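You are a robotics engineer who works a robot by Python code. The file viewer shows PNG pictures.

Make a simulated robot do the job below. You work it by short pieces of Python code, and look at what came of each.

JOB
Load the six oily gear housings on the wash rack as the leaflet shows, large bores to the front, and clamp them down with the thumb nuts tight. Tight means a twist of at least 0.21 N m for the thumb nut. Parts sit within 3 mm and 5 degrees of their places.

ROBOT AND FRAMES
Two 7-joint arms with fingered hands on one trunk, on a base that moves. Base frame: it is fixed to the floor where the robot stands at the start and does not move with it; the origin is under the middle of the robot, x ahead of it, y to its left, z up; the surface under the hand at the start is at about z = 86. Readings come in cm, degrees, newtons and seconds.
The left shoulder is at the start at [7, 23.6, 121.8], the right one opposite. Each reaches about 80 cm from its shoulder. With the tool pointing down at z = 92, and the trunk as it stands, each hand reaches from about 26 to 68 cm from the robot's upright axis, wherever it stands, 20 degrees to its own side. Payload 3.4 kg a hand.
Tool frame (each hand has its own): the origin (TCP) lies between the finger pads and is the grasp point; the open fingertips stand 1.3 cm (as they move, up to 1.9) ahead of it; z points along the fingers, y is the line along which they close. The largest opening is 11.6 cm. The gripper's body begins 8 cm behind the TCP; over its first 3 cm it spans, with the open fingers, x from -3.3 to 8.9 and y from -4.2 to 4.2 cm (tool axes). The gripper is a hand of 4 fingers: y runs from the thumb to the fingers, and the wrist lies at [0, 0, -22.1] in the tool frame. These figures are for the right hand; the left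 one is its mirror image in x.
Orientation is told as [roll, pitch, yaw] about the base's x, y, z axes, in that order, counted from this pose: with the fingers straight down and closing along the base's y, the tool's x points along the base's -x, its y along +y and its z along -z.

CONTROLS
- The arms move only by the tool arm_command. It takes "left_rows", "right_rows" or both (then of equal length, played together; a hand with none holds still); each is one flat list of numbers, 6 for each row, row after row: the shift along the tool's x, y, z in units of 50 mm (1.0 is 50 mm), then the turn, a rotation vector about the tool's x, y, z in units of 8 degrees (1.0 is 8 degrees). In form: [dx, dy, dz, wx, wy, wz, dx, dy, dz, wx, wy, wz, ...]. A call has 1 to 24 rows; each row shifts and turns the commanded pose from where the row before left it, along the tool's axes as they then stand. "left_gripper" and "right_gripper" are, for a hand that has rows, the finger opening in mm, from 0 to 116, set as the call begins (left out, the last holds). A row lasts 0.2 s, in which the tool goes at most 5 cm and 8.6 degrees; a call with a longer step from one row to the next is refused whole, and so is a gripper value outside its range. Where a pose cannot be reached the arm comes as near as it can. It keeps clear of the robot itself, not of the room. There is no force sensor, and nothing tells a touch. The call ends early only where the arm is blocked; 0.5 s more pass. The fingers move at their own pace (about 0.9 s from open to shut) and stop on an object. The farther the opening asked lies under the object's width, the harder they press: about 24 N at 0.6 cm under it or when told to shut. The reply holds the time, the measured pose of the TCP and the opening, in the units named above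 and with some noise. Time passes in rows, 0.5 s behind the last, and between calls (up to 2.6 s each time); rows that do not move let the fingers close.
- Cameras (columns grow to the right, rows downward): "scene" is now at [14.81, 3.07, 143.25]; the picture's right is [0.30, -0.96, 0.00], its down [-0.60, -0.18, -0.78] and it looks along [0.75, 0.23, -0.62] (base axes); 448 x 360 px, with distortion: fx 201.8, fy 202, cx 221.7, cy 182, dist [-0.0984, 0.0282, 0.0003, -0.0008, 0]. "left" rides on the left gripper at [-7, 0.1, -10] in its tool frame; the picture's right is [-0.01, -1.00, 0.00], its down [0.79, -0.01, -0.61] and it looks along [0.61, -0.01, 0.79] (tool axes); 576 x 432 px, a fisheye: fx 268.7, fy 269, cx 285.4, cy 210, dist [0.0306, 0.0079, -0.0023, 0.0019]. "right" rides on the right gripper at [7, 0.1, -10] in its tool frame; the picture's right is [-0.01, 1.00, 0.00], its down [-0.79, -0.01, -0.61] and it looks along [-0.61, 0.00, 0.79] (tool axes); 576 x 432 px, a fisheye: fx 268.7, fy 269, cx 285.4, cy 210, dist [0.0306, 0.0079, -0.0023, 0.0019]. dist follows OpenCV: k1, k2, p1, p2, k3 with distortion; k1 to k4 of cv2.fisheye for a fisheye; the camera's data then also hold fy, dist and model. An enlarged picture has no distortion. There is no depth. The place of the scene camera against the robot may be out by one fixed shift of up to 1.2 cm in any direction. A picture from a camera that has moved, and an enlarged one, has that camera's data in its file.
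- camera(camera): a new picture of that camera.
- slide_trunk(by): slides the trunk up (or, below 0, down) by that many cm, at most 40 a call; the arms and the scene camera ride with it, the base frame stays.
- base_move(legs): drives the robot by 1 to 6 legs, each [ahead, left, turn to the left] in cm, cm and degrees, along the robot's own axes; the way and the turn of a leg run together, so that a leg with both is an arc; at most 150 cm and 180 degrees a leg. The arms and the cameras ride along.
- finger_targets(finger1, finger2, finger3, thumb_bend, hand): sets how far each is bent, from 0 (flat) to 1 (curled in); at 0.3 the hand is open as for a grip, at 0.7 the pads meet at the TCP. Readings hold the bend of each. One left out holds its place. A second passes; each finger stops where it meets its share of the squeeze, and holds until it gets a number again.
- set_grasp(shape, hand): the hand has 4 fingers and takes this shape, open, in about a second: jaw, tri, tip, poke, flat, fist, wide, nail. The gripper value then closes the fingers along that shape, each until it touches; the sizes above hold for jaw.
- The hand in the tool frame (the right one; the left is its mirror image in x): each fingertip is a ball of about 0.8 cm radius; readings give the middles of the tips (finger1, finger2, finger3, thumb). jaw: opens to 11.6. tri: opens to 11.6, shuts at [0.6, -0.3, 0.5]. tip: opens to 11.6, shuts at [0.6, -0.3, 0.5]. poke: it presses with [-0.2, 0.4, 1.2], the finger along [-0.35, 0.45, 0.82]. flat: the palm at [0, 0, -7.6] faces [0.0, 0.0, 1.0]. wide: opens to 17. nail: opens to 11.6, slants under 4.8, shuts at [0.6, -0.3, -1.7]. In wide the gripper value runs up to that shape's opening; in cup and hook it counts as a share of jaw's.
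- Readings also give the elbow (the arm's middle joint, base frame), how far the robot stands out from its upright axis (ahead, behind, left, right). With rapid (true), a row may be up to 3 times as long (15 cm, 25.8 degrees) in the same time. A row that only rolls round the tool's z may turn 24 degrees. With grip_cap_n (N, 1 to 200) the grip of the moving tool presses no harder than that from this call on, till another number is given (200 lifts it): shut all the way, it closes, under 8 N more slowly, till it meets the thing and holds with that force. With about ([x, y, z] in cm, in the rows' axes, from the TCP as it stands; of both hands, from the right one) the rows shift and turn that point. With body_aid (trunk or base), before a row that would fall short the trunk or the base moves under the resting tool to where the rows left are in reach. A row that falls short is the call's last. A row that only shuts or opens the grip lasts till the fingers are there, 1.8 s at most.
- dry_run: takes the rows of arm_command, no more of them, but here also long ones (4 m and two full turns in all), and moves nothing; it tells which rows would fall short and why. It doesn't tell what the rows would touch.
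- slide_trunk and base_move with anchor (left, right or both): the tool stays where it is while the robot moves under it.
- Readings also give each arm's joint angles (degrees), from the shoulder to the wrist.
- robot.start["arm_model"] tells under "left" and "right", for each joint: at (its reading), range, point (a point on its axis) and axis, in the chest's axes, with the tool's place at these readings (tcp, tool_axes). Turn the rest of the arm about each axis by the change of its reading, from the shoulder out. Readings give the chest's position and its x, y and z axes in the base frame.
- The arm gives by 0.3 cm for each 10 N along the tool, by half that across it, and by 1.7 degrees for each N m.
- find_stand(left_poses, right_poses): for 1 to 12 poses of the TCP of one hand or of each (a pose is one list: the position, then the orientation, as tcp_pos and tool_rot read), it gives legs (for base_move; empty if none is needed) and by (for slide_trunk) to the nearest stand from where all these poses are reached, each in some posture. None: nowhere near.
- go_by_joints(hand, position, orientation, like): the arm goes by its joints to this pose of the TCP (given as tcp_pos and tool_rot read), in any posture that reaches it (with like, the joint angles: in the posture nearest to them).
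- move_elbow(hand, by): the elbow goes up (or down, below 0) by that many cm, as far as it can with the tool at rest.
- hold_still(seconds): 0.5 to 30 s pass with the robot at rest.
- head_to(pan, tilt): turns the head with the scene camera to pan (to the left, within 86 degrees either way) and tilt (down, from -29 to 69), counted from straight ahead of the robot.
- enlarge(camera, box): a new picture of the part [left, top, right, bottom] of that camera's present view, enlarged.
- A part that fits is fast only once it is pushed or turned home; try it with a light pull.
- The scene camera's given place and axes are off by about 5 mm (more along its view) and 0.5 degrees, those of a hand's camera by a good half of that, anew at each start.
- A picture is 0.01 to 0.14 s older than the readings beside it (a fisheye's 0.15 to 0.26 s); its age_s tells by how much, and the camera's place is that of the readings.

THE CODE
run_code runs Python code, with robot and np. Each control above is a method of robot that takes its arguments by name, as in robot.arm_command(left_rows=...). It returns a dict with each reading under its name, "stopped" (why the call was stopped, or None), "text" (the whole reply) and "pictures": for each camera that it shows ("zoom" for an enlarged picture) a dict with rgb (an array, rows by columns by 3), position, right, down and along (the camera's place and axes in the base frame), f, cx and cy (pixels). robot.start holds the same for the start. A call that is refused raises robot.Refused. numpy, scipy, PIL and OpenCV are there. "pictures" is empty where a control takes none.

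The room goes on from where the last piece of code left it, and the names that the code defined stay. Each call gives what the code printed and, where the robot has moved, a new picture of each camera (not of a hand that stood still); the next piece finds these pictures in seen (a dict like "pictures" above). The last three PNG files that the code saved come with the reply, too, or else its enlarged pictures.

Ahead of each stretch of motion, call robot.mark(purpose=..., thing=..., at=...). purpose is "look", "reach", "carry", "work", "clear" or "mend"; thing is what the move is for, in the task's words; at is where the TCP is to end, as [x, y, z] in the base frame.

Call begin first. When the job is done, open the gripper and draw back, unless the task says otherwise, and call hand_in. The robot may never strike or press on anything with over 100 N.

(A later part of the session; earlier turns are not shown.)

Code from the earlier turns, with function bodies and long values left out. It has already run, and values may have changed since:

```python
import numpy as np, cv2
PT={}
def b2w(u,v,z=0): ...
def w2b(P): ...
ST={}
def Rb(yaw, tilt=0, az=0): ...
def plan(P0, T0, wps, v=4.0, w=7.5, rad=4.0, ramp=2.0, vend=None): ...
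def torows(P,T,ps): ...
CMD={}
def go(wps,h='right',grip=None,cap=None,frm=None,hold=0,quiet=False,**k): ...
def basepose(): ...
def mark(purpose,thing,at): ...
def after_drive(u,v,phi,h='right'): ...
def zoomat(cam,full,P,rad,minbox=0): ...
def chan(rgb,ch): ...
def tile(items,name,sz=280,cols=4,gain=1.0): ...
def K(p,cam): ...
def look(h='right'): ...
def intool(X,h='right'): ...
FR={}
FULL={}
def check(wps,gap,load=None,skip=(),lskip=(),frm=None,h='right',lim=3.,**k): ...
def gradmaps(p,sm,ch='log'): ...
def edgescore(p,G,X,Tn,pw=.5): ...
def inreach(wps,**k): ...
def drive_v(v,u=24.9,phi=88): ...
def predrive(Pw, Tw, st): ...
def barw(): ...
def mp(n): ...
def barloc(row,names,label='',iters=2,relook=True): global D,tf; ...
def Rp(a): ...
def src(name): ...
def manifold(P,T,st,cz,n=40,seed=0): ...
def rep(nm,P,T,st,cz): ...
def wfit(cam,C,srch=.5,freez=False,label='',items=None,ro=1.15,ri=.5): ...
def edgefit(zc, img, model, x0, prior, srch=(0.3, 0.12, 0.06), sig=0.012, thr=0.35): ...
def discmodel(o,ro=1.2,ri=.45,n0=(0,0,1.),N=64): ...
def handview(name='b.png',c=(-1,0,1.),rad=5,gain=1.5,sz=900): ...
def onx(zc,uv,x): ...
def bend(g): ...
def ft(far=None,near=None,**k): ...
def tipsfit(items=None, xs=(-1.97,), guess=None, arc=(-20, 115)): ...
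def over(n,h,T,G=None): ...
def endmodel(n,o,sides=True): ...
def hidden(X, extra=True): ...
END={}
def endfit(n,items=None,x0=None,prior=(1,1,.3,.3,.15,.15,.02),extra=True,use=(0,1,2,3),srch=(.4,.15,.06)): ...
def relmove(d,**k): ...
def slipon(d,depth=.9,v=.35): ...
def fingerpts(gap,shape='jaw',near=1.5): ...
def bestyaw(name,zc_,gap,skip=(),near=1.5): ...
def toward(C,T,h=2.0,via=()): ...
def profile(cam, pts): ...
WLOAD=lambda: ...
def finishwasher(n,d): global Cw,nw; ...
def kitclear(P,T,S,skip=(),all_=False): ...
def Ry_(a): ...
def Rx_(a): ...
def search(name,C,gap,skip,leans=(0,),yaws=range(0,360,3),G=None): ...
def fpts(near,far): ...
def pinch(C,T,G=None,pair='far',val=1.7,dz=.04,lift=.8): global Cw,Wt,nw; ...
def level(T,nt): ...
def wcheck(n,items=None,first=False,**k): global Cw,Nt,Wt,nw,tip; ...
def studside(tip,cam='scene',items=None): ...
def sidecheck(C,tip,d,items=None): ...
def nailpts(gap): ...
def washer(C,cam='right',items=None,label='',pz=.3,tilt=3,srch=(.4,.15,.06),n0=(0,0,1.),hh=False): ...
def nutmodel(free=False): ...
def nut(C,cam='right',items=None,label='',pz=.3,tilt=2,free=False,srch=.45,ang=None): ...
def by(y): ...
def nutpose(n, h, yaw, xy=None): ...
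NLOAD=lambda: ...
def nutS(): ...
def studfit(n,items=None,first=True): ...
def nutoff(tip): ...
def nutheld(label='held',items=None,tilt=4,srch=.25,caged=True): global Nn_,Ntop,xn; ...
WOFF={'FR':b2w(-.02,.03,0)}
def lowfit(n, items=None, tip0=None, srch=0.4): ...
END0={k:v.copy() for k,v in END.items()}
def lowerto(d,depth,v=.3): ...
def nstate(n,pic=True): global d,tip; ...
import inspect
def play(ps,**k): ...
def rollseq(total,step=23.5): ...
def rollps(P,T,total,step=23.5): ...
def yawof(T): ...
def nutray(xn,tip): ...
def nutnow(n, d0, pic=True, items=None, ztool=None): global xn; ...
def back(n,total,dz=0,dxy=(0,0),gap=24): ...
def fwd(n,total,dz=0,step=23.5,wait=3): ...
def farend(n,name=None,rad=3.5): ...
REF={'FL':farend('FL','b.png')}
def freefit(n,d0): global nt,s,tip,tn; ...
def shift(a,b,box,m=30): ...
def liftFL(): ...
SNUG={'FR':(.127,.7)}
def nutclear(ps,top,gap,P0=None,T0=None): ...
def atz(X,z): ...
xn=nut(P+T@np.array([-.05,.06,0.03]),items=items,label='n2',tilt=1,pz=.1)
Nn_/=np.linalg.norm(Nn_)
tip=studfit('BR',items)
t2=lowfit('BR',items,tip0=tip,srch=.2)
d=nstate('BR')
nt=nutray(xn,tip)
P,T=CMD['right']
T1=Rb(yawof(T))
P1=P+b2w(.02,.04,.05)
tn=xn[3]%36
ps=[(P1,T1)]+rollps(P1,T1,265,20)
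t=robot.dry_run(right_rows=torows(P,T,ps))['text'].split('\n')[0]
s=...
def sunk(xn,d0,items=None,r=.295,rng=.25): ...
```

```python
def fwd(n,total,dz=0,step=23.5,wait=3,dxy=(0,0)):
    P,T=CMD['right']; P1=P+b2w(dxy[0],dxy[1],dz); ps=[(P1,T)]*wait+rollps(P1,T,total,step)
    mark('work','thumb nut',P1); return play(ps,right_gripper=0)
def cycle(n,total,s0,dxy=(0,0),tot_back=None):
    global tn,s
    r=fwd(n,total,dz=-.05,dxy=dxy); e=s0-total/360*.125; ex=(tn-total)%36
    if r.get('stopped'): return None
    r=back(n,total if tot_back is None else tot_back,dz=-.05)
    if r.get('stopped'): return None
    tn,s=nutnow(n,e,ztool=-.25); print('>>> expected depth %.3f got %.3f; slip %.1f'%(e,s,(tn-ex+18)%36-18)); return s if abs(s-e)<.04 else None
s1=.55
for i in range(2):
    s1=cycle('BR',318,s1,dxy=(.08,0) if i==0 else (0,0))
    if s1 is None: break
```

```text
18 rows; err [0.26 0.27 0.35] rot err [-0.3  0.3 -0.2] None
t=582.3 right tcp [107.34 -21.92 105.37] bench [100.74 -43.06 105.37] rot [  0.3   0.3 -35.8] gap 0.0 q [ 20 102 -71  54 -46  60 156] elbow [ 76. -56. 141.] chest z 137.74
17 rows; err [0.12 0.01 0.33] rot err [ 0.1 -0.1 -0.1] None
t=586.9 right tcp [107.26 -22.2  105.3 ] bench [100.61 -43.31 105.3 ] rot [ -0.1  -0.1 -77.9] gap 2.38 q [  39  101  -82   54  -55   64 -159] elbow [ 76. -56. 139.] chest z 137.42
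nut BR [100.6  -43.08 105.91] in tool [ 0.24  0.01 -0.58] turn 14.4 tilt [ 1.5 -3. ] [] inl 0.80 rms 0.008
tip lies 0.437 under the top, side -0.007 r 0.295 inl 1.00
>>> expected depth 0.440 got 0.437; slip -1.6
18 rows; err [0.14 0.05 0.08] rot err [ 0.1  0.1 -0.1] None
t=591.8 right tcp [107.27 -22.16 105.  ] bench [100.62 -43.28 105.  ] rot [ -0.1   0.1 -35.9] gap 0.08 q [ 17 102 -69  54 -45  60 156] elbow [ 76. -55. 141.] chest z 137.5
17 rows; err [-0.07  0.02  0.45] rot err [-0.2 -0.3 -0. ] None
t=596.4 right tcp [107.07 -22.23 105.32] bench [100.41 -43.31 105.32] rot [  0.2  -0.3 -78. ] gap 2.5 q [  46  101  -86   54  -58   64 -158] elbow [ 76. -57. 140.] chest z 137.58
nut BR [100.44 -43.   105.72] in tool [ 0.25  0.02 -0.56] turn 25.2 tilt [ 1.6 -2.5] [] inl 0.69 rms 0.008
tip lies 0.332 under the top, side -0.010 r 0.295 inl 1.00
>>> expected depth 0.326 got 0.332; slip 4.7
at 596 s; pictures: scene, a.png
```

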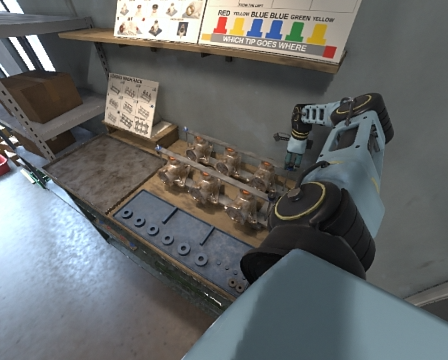

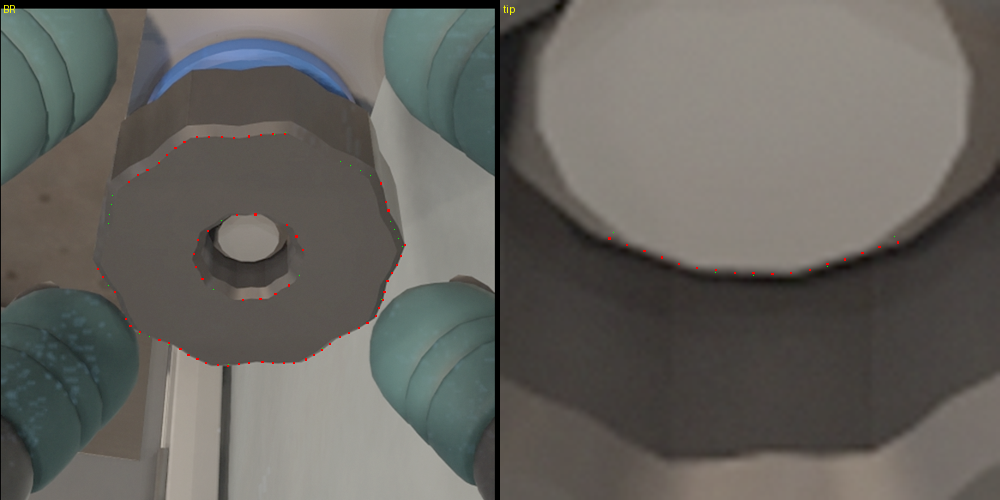

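```python
def liftBL():
    im=farend('BL','b.png'); s0=shift(REF['BL'],im,(328,232,380,278))[0]; s1=shift(REF['BL'],im,(60,180,200,330))[0]; s2=shift(REF['BL'],im,(252,318,330,390))[0]; s3=shift(REF['BL'],im,(385,280,430,345))[0]
    print('tip',s0,'bg',s1,'bar',s2,'washer',s3); return (s2+s3)/2-s0
s1=cycle('BR',318,s1)
if s1 is not None:
    a=min((s1-.127)/.125*360-10,318); print('turn',a); fwd('BR',a,dz=-.05); print(liftBL()); tn1,s=nutnow('BR',.13,ztool=-.3); print('expected turn',(tn-a)%36)
```

```text
18 rows; err [0.05 0.08 0.21] rot err [-0.1 -0.2 -0.2] None
t=601.5 right tcp [107.17 -22.15 105.03] bench [100.53 -43.25 105.03] rot [  0.1  -0.2 -35.8] gap 0.0 q [ 17 102 -69  54 -45  59 156] elbow [ 76. -55. 141.] chest z 137.58
17 rows; err [-0.11  0.04  0.35] rot err [ 0.1 -0.3  0.2] None
t=606.1 right tcp [107.02 -22.22 105.12] bench [100.37 -43.29 105.12] rot [ -0.1  -0.3 -78.2] gap 2.42 q [  43  101  -84   54  -57   64 -158] elbow [ 76. -57. 139.] chest z 137.18
nut BR [100.65 -43.14 105.74] in tool [ 0.22  0.06 -0.57] turn 19.4 tilt [ 1.7 -2.7] [] inl 0.75 rms 0.009
tip lies 0.220 under the top, side -0.011 r 0.295 inl 1.00
>>> expected depth 0.221 got 0.220; slip -11.8
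turn 258.6970416416383
16 rows; err [0.06 0.09 0.11] rot err [ 0.3  0.2 -0.1] None
t=610.6 right tcp [107.18 -22.14 104.83] bench [100.54 -43.24 104.83] rot [-0.3  0.2 23.4] gap 0.0 q [ 23 101 -72  54 -48  61  98] elbow [ 76. -56. 140.] chest z 137.52
tip [23.09 -0.28] bg [22.92 -1.38] bar [24.2  -2.37] washer [23.88 -2.14]
[ 0.95 -1.98]
nut BR [100.62 -43.14 105.24] in tool [ 0.    0.07 -0.38] turn 4.0 tilt [0.7 1.4] [] inl 0.75 rms 0.009
tip lies 0.135 under the top, side -0.007 r 0.295 inl 1.00
expected turn 12.65401596437033
at 611 s; pictures: scene, right, b.png, a.png
```

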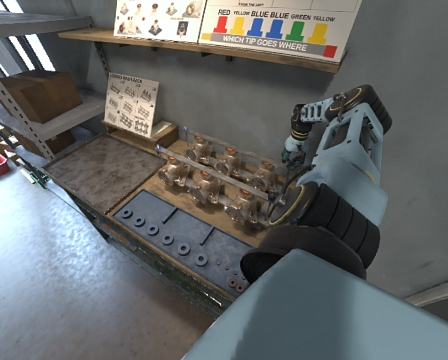

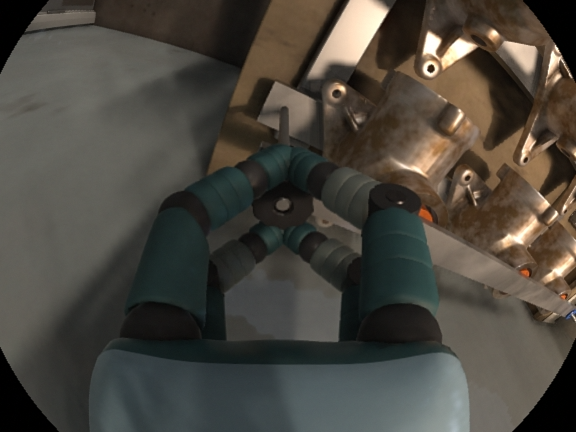

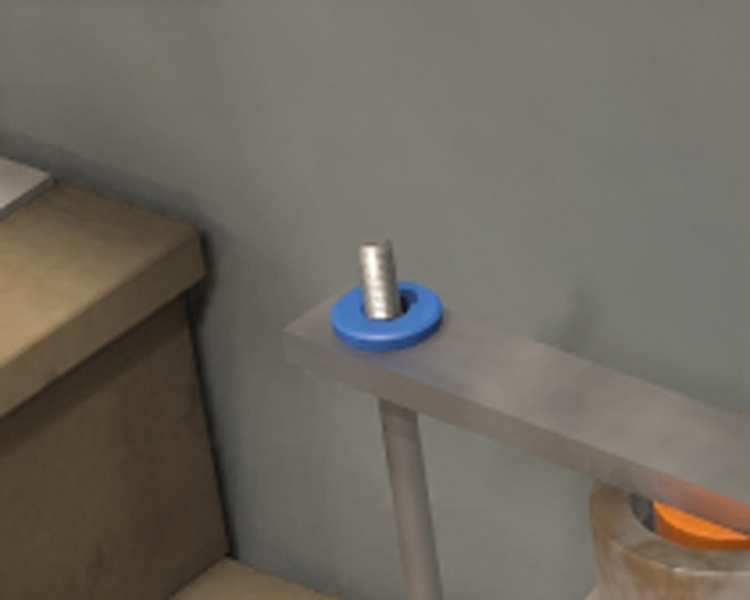

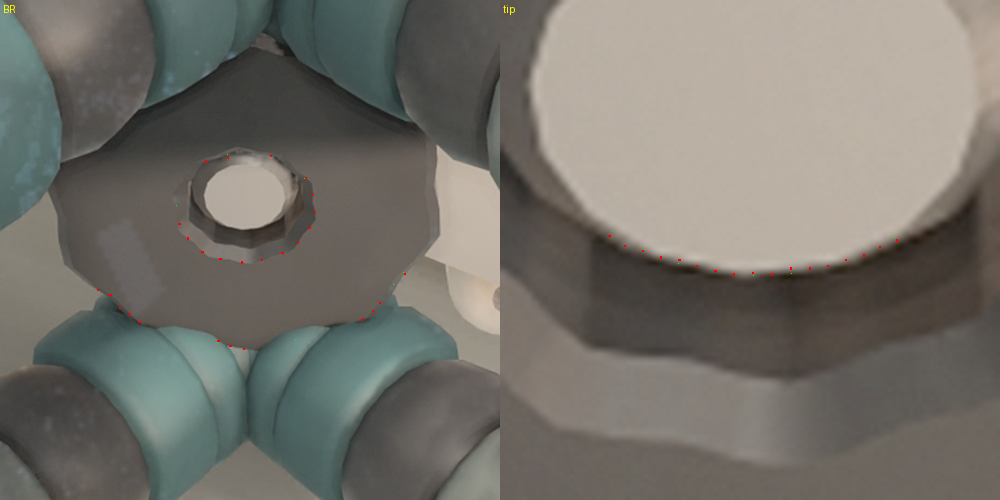

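```python
SNUG['BR']=(.135,4.0)
P,T=CMD['right']; Th=Rb(178); Ph=b2w(53.55,-42.0,89.7)
wps=[(P+[0,0,3.6],T,2.),(b2w(86,-42.5,108.6),Rb(85)),(b2w(72,-41,107.5),Rb(140)),(b2w(59,-38,96),Rb(172)),(Ph+[0,0,1.8],Th,2.),(Ph,Th,1.2)]
ps=[(P,T)]*2+plan(P,T,wps,rad=2.); c1=nutclear(ps,np.r_[P[:2],104.95],2.4); c2=nutclear(ps,PT['tFR']+[0,0,.15],2.4); print(c1,c2,len(ps)); check(wps,gap=2.4)
if inreach(wps,rad=2.) and min(c1,c2)>.2 and len(ps)<=24:
    mark('reach','thumb nut',Ph); play(ps,right_gripper=24)
    look(); items=[]; NP={}
    for k,c in (('n3',(53.6,-42.0)),('n4',(53.45,-44.85))): NP[k]=nut(b2w(*c,88.1),items=items,label=k,pz=.1,tilt=.5,srch=.4)
    tile(items,'a.png',sz=450,gain=1.6); handview('b.png',c=(0,1.5,1.6),rad=6)
```

```text
0.37072480941472674 1.3427505655781786 31
clearance: {'hand-studFR': (1.3, [78.0, -42.0, 108.0]), 'hand-studBR': (1.4, [100.0, -43.0, 105.0]), 'hand-kit': (-0.9, [54.0, -42.0, 90.0]), 'hand-B': (-0.7, [100.0, -43.0, 105.0]), 'hand-F': (2.1, [78.0, -42.0, 108.0])}
dry 29 rows: every row is in reach
at 611 s; pictures: scene
```

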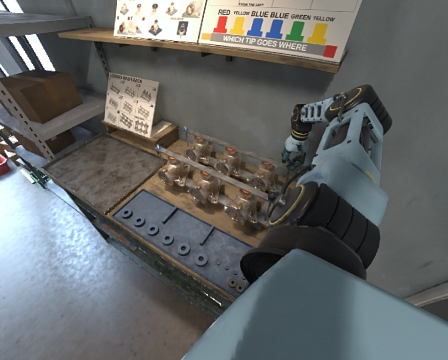

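```python
y0=yawof(T)
wps=[(P+[0,0,3.6],Rb(y0+18),2.5),(b2w(86,-42.5,108.6),Rb(y0+52)),(b2w(72,-41,107.5),Rb(y0+86)),(b2w(59,-38,96),Rb(y0+126)),(Ph+[0,0,1.8],Rb(172),3.),(Ph,Th,1.2)]
ps=[(P,T)]*2+plan(P,T,wps,rad=2.,w=8.4,ramp=1); c1=nutclear(ps,np.r_[P[:2],104.95],2.4); c2=nutclear(ps,PT['tFR']+[0,0,.15],2.4); print(c1,c2,len(ps)); check(wps,gap=2.4)
t=robot.dry_run(right_rows=torows(P,T,ps[-24:]))['text'].split('\n')[0]; print(t)
if 'every row' in t and min(c1,c2)>.2 and len(ps)<=24:
    mark('reach','thumb nut',Ph); play(ps,right_gripper=24)
    look(); items=[]; NP={}
    for k,c in (('n3',(53.6,-42.0)),('n4',(53.45,-44.85))): NP[k]=nut(b2w(*c,88.1),items=items,label=k,pz=.1,tilt=.5,srch=.4)
    tile(items,'a.png',sz=450,gain=1.6); handview('b.png',c=(0,1.5,1.6),rad=6)
```

```text
0.369135030765693 1.3877082861582561 23
clearance: {'hand-studFR': (1.5, [79.0, -42.0, 108.0]), 'hand-studBR': (1.4, [100.0, -43.0, 105.0]), 'hand-kit': (-0.9, [54.0, -42.0, 90.0]), 'hand-B': (-0.8, [100.0, -43.0, 105.0]), 'hand-F': (2.2, [79.0, -42.0, 108.0])}
every row is in reach
23 rows; err [-0.06 -0.1   0.41] rot err [-0.2  0.2  0. ] None
t=616.4 right tcp [ 60.86 -30.49  90.11] bench [ 53.49 -42.1   90.11] rot [   0.2    0.2 -182. ] gap 2.43 q [   6   80  -68  133 -148   58   67] elbow [ 75. -54. 130.] chest z 137.57
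nut n3 [ 53.82 -42.18  88.36] in tool [0.21 0.3  1.7 ] turn 33.7 tilt [-2.1 -0.7] [] inl 0.80 rms 0.009
nut n4 [ 53.42 -45.    88.14] in tool [-0.09  3.13  1.92] turn 26.6 tilt [0.1 0.1] [] inl 0.89 rms 0.007
at 616 s; pictures: scene, right, a.png, b.png
```

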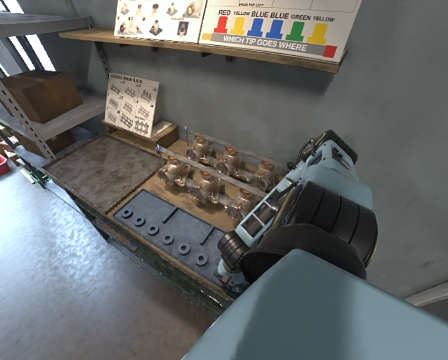

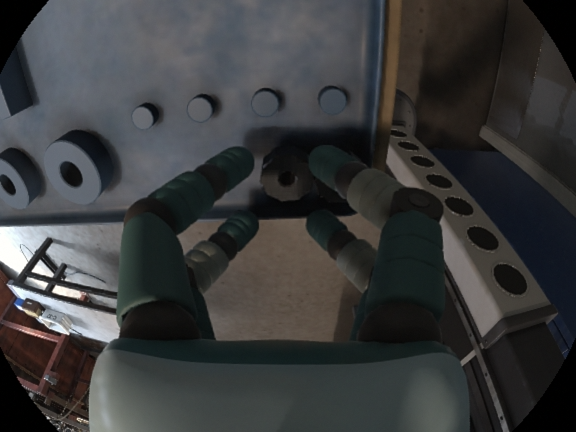

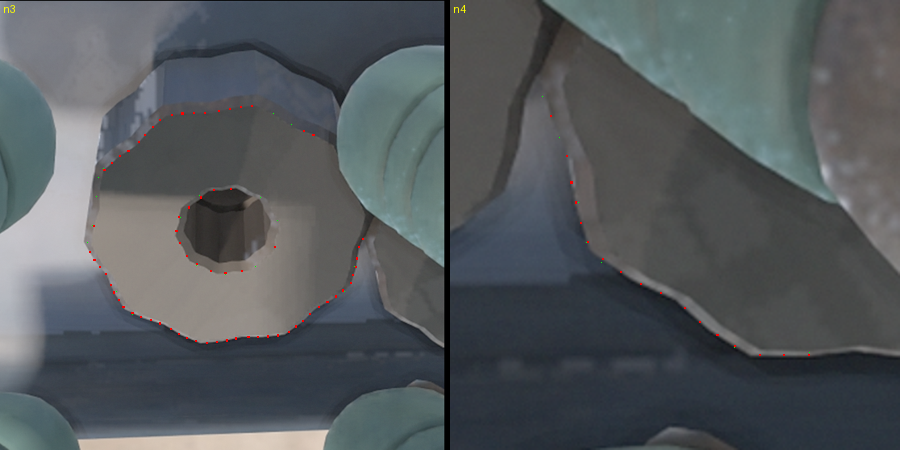

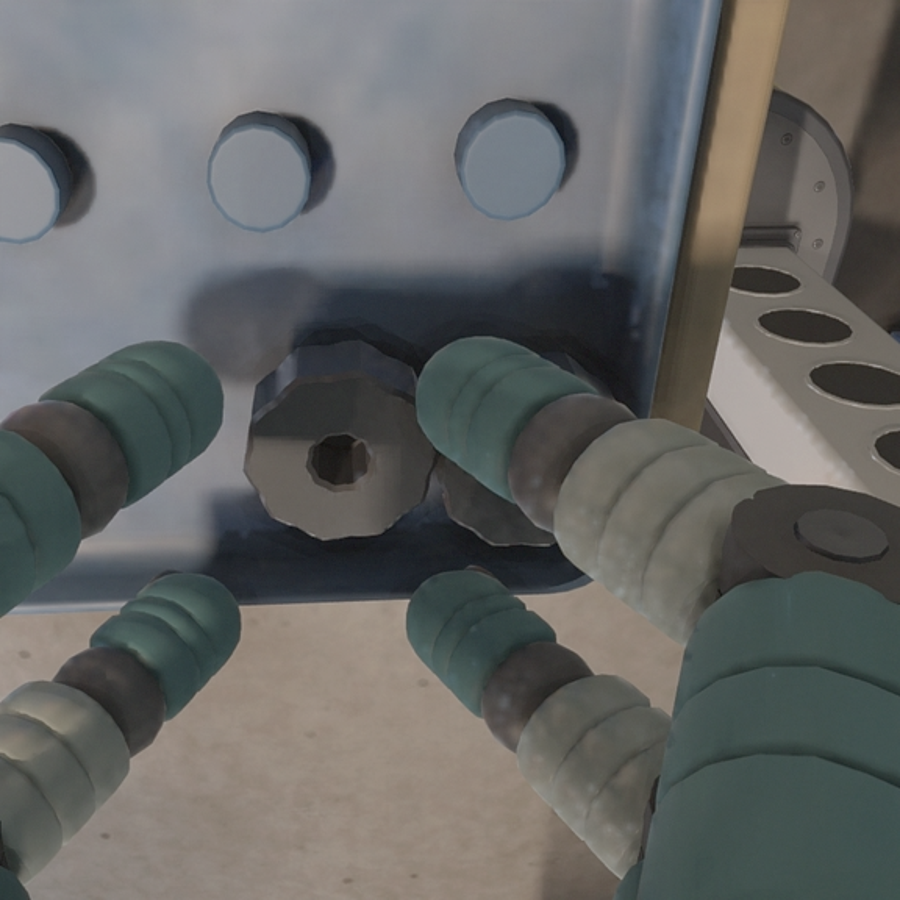

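```python
P,T=CMD['right']; Tg=Rb(175); Pg=P+T@np.array([.09,.29,1.92])
mark('reach','thumb nut',Pg)
go([(P+T@np.array([.09,.29,.4]),Tg,.35),(Pg,Tg,.5)],frm=CMD['right'],grip=15.8,rad=.1,ramp=1)
look(); items=[]; P,T=FR['right']; xn=nut(P+T@np.array([-.03,.02,0.03]),items=items,label='n3',tilt=1,pz=.1); tile(items,'a.png',sz=500,gain=1.6); handview('b.png',c=(0,1.5,1),rad=5.5); print(ST['right_fingertips']); print(intool(atz(xn[:3],88.12)),w2b(P))
```

```text
6 rows; err [-0.14 -0.01  0.61]
t=618.0 right tcp [ 60.9  -30.66  88.39] bench [ 53.49 -42.28  88.39] rot [   0.     0.  -184.8] gap 1.54 q [   4   78  -69  129 -150   56   70] elbow [ 75. -54. 129.] chest z 137.57
nut n3 [ 53.54 -42.11  87.96] in tool [-0.07 -0.    0.24] turn 33.6 tilt [-0.2 -0.6] [] inl 0.82 rms 0.009
[[1.81, 1.49, 0.41], [-1.84, 1.49, 0.37], [-1.86, -1.46, 0.47], [1.9, -1.61, 0.52]]
[0.04 0.   0.08] [ 53.61 -42.11  88.2 ]
at 618 s; pictures: scene, right, a.png, b.png
```

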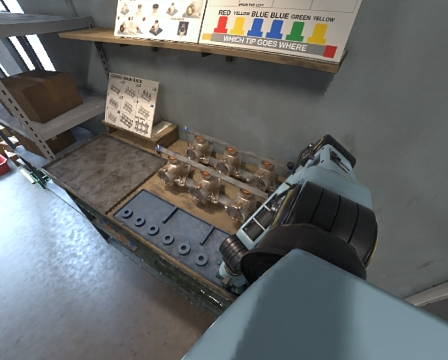

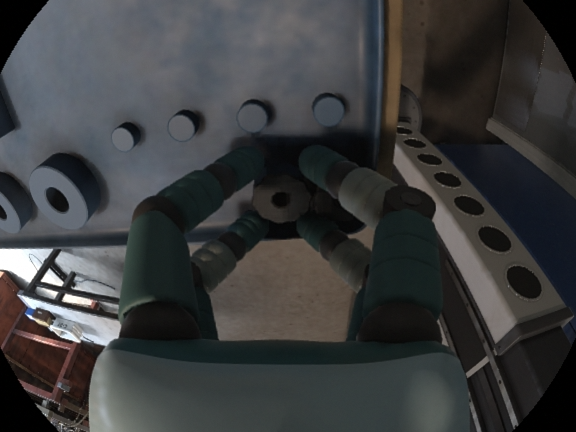

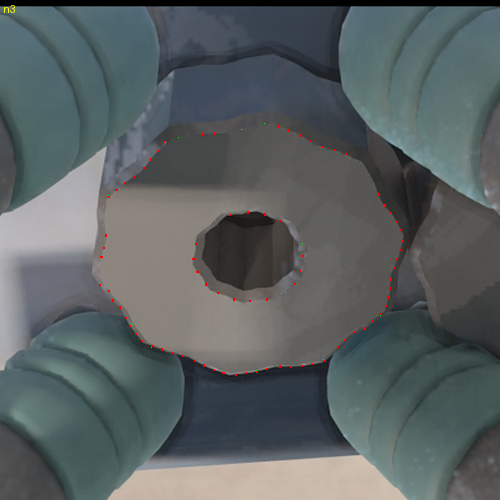

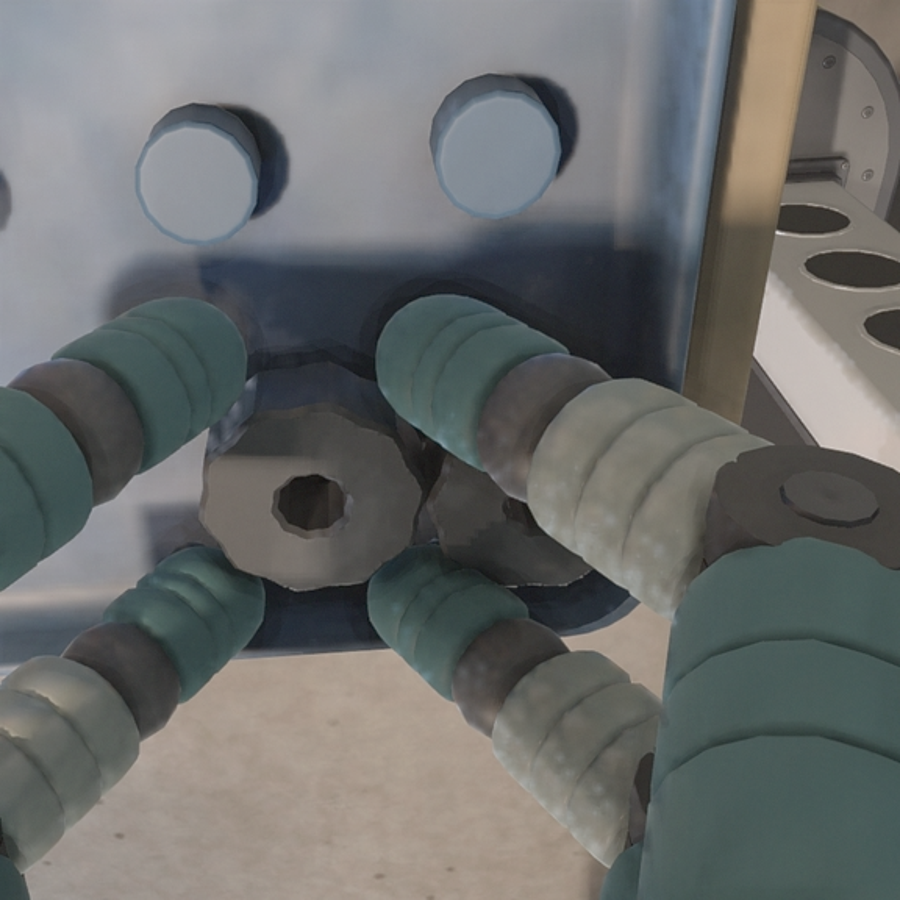

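```python
mark('reach','thumb nut',CMD['right'][0]); ft(far=0.0,near=0.0)
Ntop=np.array([-.03,0,0.]); items=[]; nutheld(items=items); tile(items,'a.png',sz=500,gain=1.6); handview('b.png',c=(0,1.5,1),rad=5.5)
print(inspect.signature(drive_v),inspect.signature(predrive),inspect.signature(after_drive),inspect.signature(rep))
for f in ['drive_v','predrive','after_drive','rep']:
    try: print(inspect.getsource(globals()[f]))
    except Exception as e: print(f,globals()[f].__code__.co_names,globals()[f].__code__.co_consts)
```

```text
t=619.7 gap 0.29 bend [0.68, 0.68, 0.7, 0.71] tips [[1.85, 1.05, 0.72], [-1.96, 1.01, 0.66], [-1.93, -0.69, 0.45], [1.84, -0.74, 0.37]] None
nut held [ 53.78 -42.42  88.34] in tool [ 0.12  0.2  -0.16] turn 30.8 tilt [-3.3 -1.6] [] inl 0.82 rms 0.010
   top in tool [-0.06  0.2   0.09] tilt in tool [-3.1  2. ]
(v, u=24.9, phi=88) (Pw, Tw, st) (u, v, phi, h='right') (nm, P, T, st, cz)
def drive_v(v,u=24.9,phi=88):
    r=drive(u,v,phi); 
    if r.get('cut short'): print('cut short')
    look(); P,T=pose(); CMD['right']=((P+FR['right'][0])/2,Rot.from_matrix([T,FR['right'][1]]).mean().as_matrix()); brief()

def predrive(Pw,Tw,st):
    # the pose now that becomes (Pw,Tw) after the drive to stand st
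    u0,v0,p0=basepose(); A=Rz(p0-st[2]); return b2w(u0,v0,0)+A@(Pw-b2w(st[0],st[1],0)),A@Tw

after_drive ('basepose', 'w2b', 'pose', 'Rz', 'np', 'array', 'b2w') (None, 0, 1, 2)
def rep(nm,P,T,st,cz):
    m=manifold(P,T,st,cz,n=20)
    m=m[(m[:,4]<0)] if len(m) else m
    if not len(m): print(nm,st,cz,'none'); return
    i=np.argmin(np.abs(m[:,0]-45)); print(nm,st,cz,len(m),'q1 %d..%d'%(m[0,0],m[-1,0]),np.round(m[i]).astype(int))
at 620 s; pictures: scene, right, a.png, b.png
```

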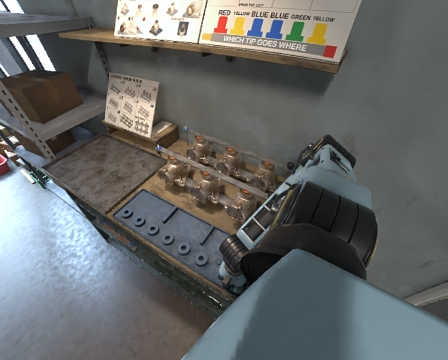

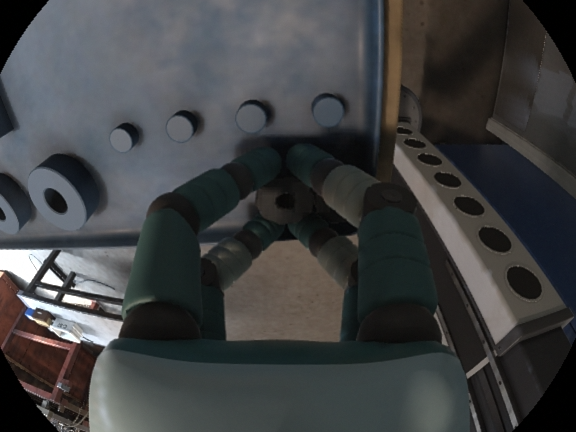

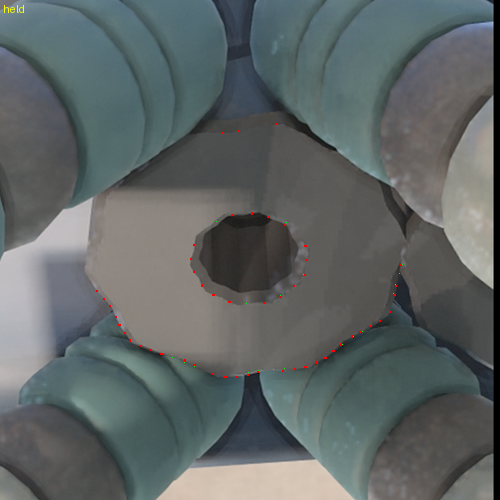

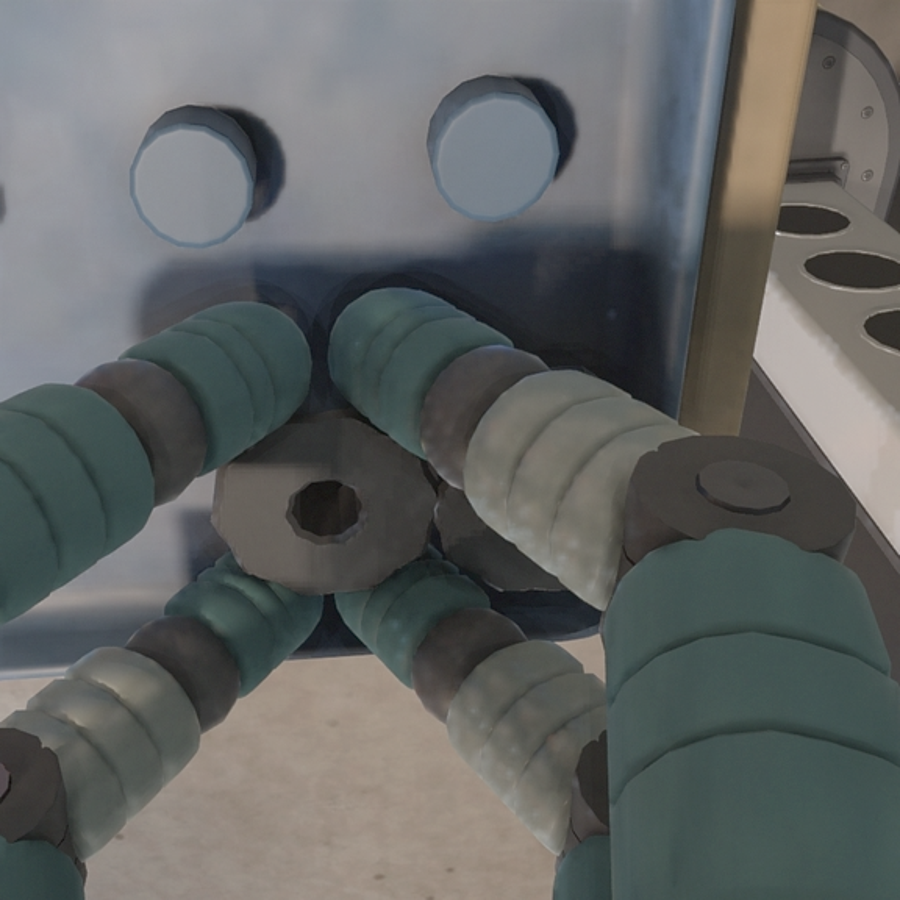

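```python
Nn_=np.array([Nn_[0]+np.radians(2.2),Nn_[1],Nn_[2]]); Nn_/=np.linalg.norm(Nn_); print(np.degrees(Nn_[:2]),basepose())
PT['tFL']=b2w(83.55,13.75,105.05); PT['tBL']=b2w(103.15,12.75,105.05)
st=(24.7,-21,88); Pw,Tw=nutpose('FL',3.3,295); Ph,Th=predrive(Pw,Tw,st); print(w2b(Ph),yawof(Th))
P,T=CMD['right']
wps=[(P+b2w(0,.15,2.5),T,1.2),(b2w(58,-37.5,96),Rb(205)),(b2w(70,-32,109.5),Rb(252)),(Ph,Th)]
check(wps,gap=0.2,load=NLOAD()); inreach(wps,rad=3.,w=8.3)
for yw in (295,200,100,-15): rep('FL%d'%yw,b2w(83.55,13.75,105.3),Rb(yw),st,137.6)
```

```text
[-0.89  2.02] (np.float64(24.551630526205066), np.float64(-60.522957119631194), np.float64(88.00737688907823))
[ 83.19 -25.8  110.23] -65.0083637698154
clearance: {'hand-kit': (-2.6, [54.0, -42.0, 88.0]), 'load-kit': (-3.2, [54.0, -42.0, 88.0])}
dry 19 rows: every row is in reach
FL295 (24.7, -21, 88) 137.6 15 q1 21..128 [  46   92  -66   85  -87   71 -124   76  -14  137]
FL200 (24.7, -21, 88) 137.6 20 q1 -25..117 [ 44  92 -64  85 -87  71 -29  76 -14 137]
FL100 (24.7, -21, 88) 137.6 16 q1 -62..114 [ 42  92 -62  85 -87  71  71  76 -14 137]
FL-15 (24.7, -21, 88) 137.6 3 q1 -34..-34 [-35 124 -21  85 -39  43 169  72  -6 148]
at 620 s; pictures: scene
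```

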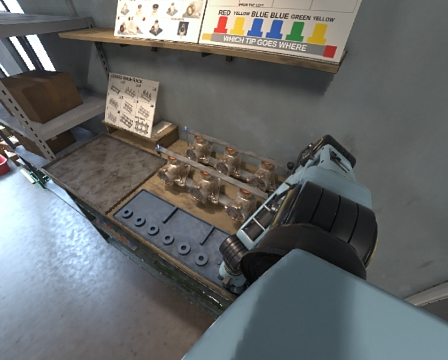

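```python
Pw,Tw=nutpose('FL',3.3,312); Ph,Th=predrive(Pw,Tw,st)
wps=[(P+b2w(0,.15,2.5),T,1.2),(b2w(58,-37.5,96),Rb(210)),(b2w(70,-32,109.5),Rb(263)),(Ph,Th)]
if inreach(wps,rad=3.,w=8.3):
    mark('carry','thumb nut',Pw); r=go(wps,frm=CMD['right'],rad=3.,w=8.3)
    items=[]; nutheld(items=items); tile(items,'a.png',sz=500,gain=1.6); print(ST['stands out'])
```

```text
dry 21 rows: every row is in reach
21 rows; err [0.19 0.06 0.17]
t=624.6 right tcp [ 86.9   -8.54 110.4 ] bench [ 83.41 -25.84 110.4 ] rot [  2.   -0.9 -48. ] gap 0.25 q [  25  100  -42   91  -83   72 -139] elbow [ 76. -55. 141.] chest z 137.44
nut held [ 83.47 -25.44 110.6 ] in tool [ 0.19  0.28 -0.21] turn 23.0 tilt [4.7 1.8] [] inl 0.92 rms 0.009
   top in tool [-0.03  0.28  0.09] tilt in tool [-2.7  6.7]
[56.6, 26.3, 53.3, 62.9]
at 625 s; pictures: scene, right, a.png
```

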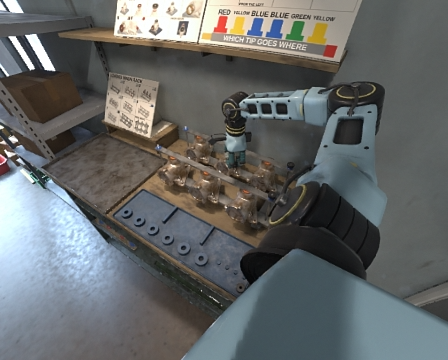

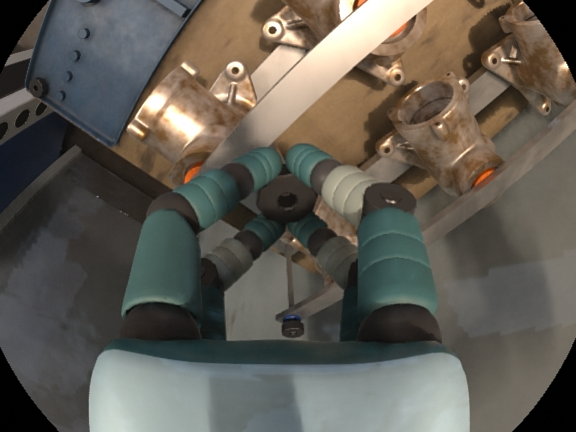

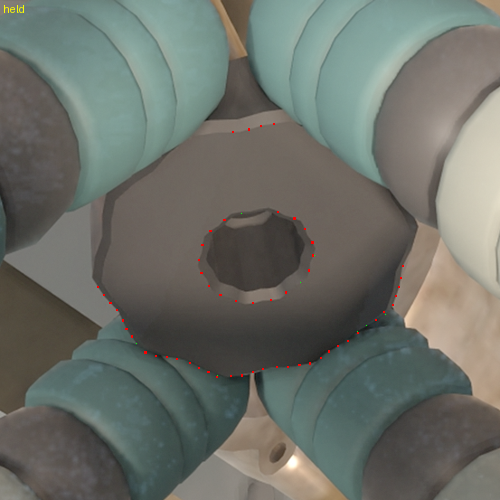

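```python
mark('carry','thumb nut',Pw); drive_v(-21,u=24.7); print(basepose())
items=[]; nutheld(items=items); handview('b.png',c=(0,0,3.),rad=5.5)
```

```text
leg [39.4  1.4 -0. ] base [ 24.64 -20.72  88.  ] odo [28.46, -15.83, 99.6] [ 24.7  -21.23   0.  ]
t=628.0 right tcp [ 78.75  30.26 110.37] bench [ 83.23  13.81 110.37] rot [  2.1  -1.  -48. ] gap 0.25 q [  25  100  -42   92  -83   72 -139] elbow [ 76. -15. 141.] chest z 137.44
(np.float64(24.637444253282343), np.float64(-20.71718949728474), np.float64(87.99607836747676))
nut held [ 83.39  14.25 110.64] in tool [ 0.17  0.29 -0.19] turn 23.4 tilt [4.9 2.1] [] inl 0.89 rms 0.010
   top in tool [-0.03  0.29  0.09] tilt in tool [-2.7  7.2]
at 628 s; pictures: scene, right, left, b.png
```

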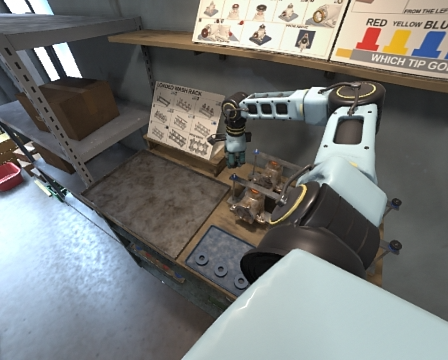

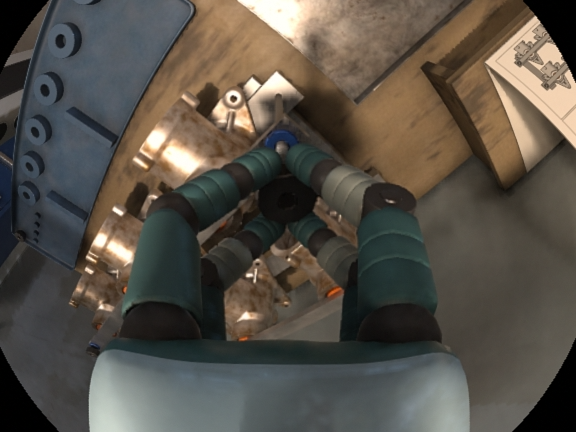

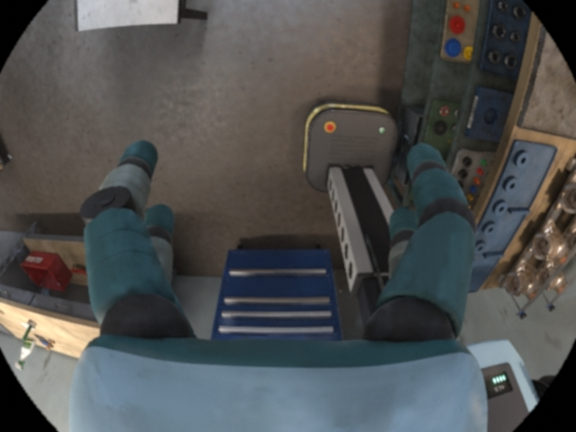

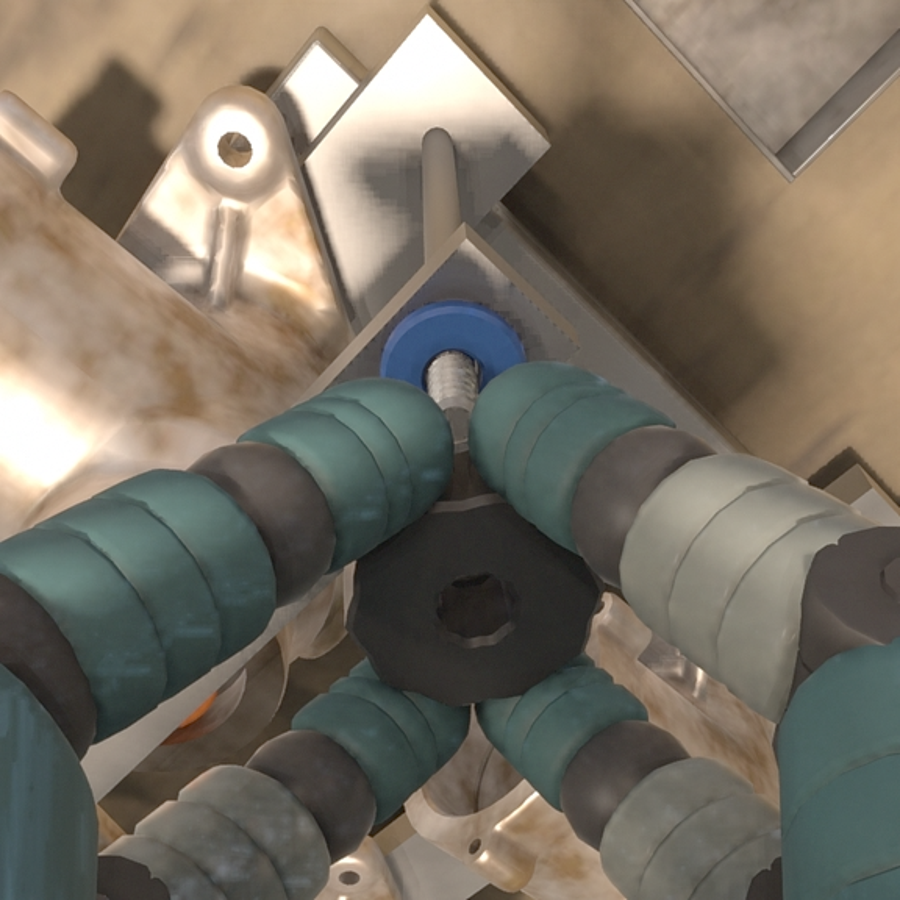

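```python
def firstfit(n):
    global tip,t2,d
    items=[]; x0=END0[n].copy(); x0[:3]=PT['t'+n]-x0[4:7]; END[n]=x0; tip=studfit(n,items); END0[n]=END[n].copy()
    wc,_=washer(tip-[0,0,1.8],items=items,label='w',pz=.02,tilt=.3); print('washer minus stud (tool)',FR['right'][1].T@(wc-tip))
    WOFF[n]=np.r_[(wc-tip)[:2],0]*.7
    t2=lowfit(n,items,tip0=tip,srch=.2); tile(items,'a.png',sz=480,gain=1.6); d=nutoff(t2)
firstfit('FL')
```

```text
FL hole [ 83.13  13.99 105.48] yaw 0.03 stud off [-0.01  0.11] h 2.00 tip [ 83.12  14.1  107.48] in tool [ 0.3  -0.13  2.95] inl 0.87 rms 0.005
washer w [ 83.77  13.74 103.23] in tool [-0.32 -0.04  7.22] tilt [0. 0.] inliers 0.41 rms 0.005
washer minus stud (tool) [-0.63  0.09  4.27]
FL tip [ 82.97  14.23 108.06] in tool [ 0.49 -0.13  2.37] yaw -0.02 inl 0.52 rms 0.010 [21 17 22]
nut bottom minus tip (bench) [ 0.42 -0.2   0.51] (tool) [-0.44  0.19 -0.49]
at 628 s; pictures: a.png
```

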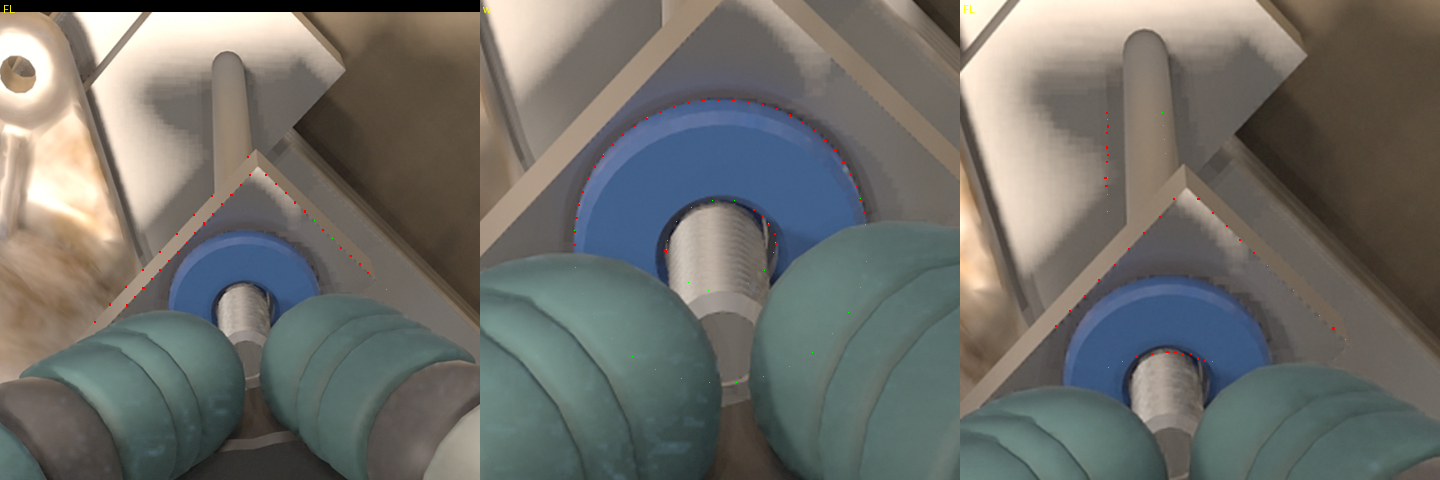

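```python
def tipdisc(tip0,items=None,arc=35):
    z=zoomat('right',FULL['right'],tip0,1.0); zc=K(z,'right'); o=np.array(zc['position']); img=chan(z['rgb'],'log')
    e1=tip0-o; e1[2]=0; e1/=np.linalg.norm(e1); e2=np.cross([0,0,1],e1); a=np.radians(np.r_[np.arange(-arc,arc+1,5.),180+np.arange(-arc-15,arc+16,5.)]); D_=np.cos(a)[:,None]*e1+np.sin(a)[:,None]*e2
    m=lambda x:(np.r_[x[:2],tip0[2]]+.295*D_,(D_,np.cross([0,0,1],D_)),np.zeros(len(a)))
    Gm=gradmaps(zc,2.5); g=np.arange(-.2,.21,.02); X,Nn,_=m(tip0[:2]); sc=np.array([[edgescore(zc,Gm,X+[p,q,0],Nn[1]).mean() for q in g] for p in g]); i,j=np.unravel_index(sc.argmax(),sc.shape)
    x,gq=edgefit(zc,img,m,tip0[:2]+[g[i],g[j]],np.array([1,1.]),srch=(.04,.03,.02),thr=.1)
    if items is not None: items.append((z,gq,'tip'))
    t=np.r_[x,tip0[2]]; print('tip disc',w2b(t),'in tool',intool(t),'inl %.2f'%gq['n']); return t
items=[]; wc,_=washer(b2w(83.77,13.74,103.23),items=items,label='w',pz=.02,tilt=.3)
tip=tipdisc(wc+[0,0,1.83],items); END0['FL']=np.r_[tip-[-.03,.11,2.0],.08,-.03,.11,2.0]; WOFF['FL']=np.r_[(wc-tip)[:2],0]*.7; print('washer minus stud (tool)',FR['right'][1].T@(wc-tip))
t2=lowfit('FL',items,tip0=tip,srch=.1); tile(items,'a.png',sz=480,gain=1.6); d=nutoff(tip)
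```

```text
washer w [ 83.77  13.74 103.23] in tool [-0.32 -0.04  7.22] tilt [0. 0.] inliers 0.40 rms 0.005
tip disc [ 83.74  13.74 105.06] in tool [-0.33 -0.    5.39] inl 0.72
washer minus stud (tool) [ 0.01 -0.04  1.83]
FL tip [ 83.72  13.73 105.11] in tool [-0.33 -0.02  5.34] yaw 0.47 inl 0.81 rms 0.012 [26 43 22]
nut bottom minus tip (bench) [-0.35  0.29  3.51] (tool) [ 0.38  0.06 -3.51]
at 628 s; pictures: a.png
```

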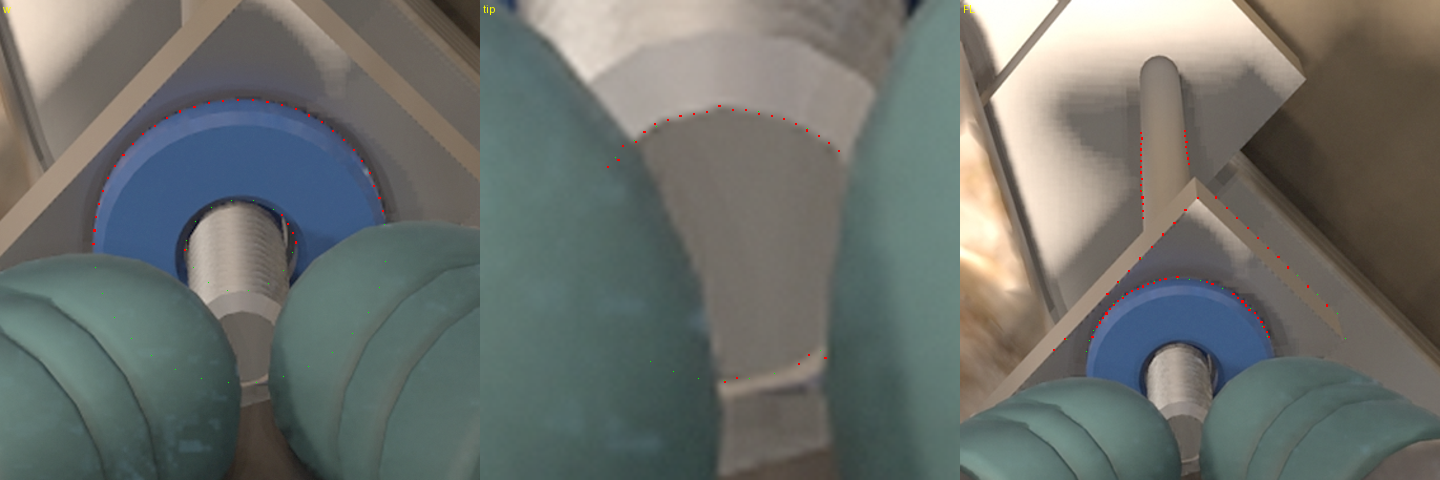

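```python
PT['tFL']=(tip+t2)/2
def debias(bx=2.2,ky=1.):
    global Nn_
    Nn_=np.array([Nn_[0]+np.radians(bx),Nn_[1]*ky,Nn_[2]]); Nn_/=np.linalg.norm(Nn_)
debias(2.0,.93); Pd,Td=nutpose('FL',.3,312); P,T=CMD['right']; Pg=P+(Pd-FR['right'][0]); print(w2b(Pg-P))
mark('carry','thumb nut',Pg); go([(np.r_[Pg[:2],Pg[2]+1.5],Td,1.),(Pg,Td,.8)],frm=CMD['right'],rad=.5,ramp=1)
d=nstate('FL')
```

```text
[ 0.18 -0.36 -3.19]
5 rows; err [-0.09 -0.07  0.16]
t=629.9 right tcp [ 78.94  29.94 107.37] bench [ 83.35  13.46 107.37] rot [  6.6  -0.6 -48.1] gap 0.26 q [  23  103  -48   96  -86   60 -135] elbow [ 76. -16. 142.] chest z 137.47
nut held [ 83.68  13.43 107.39] in tool [ 0.07  0.28 -0.05] turn 22.8 tilt [ 1.3 -0.1] [] inl 0.85 rms 0.010
   top in tool [-0.05  0.28  0.11] tilt in tool [-1.7  7.7]
FL tip [ 83.9   13.32 104.89] in tool [-0.12  0.08  2.43] yaw 0.41 inl 0.88 rms 0.007 [24 12 31]
nut bottom minus tip (bench) [-0.16  0.03  0.53] (tool) [ 0.12 -0.04 -0.54]
   fingers [[1.85, 1.05, 0.72], [-1.96, 1.01, 0.66], [-1.9, -0.6, 0.62], [1.84, -0.74, 0.37]]
at 630 s; pictures: scene, right, a.png
```

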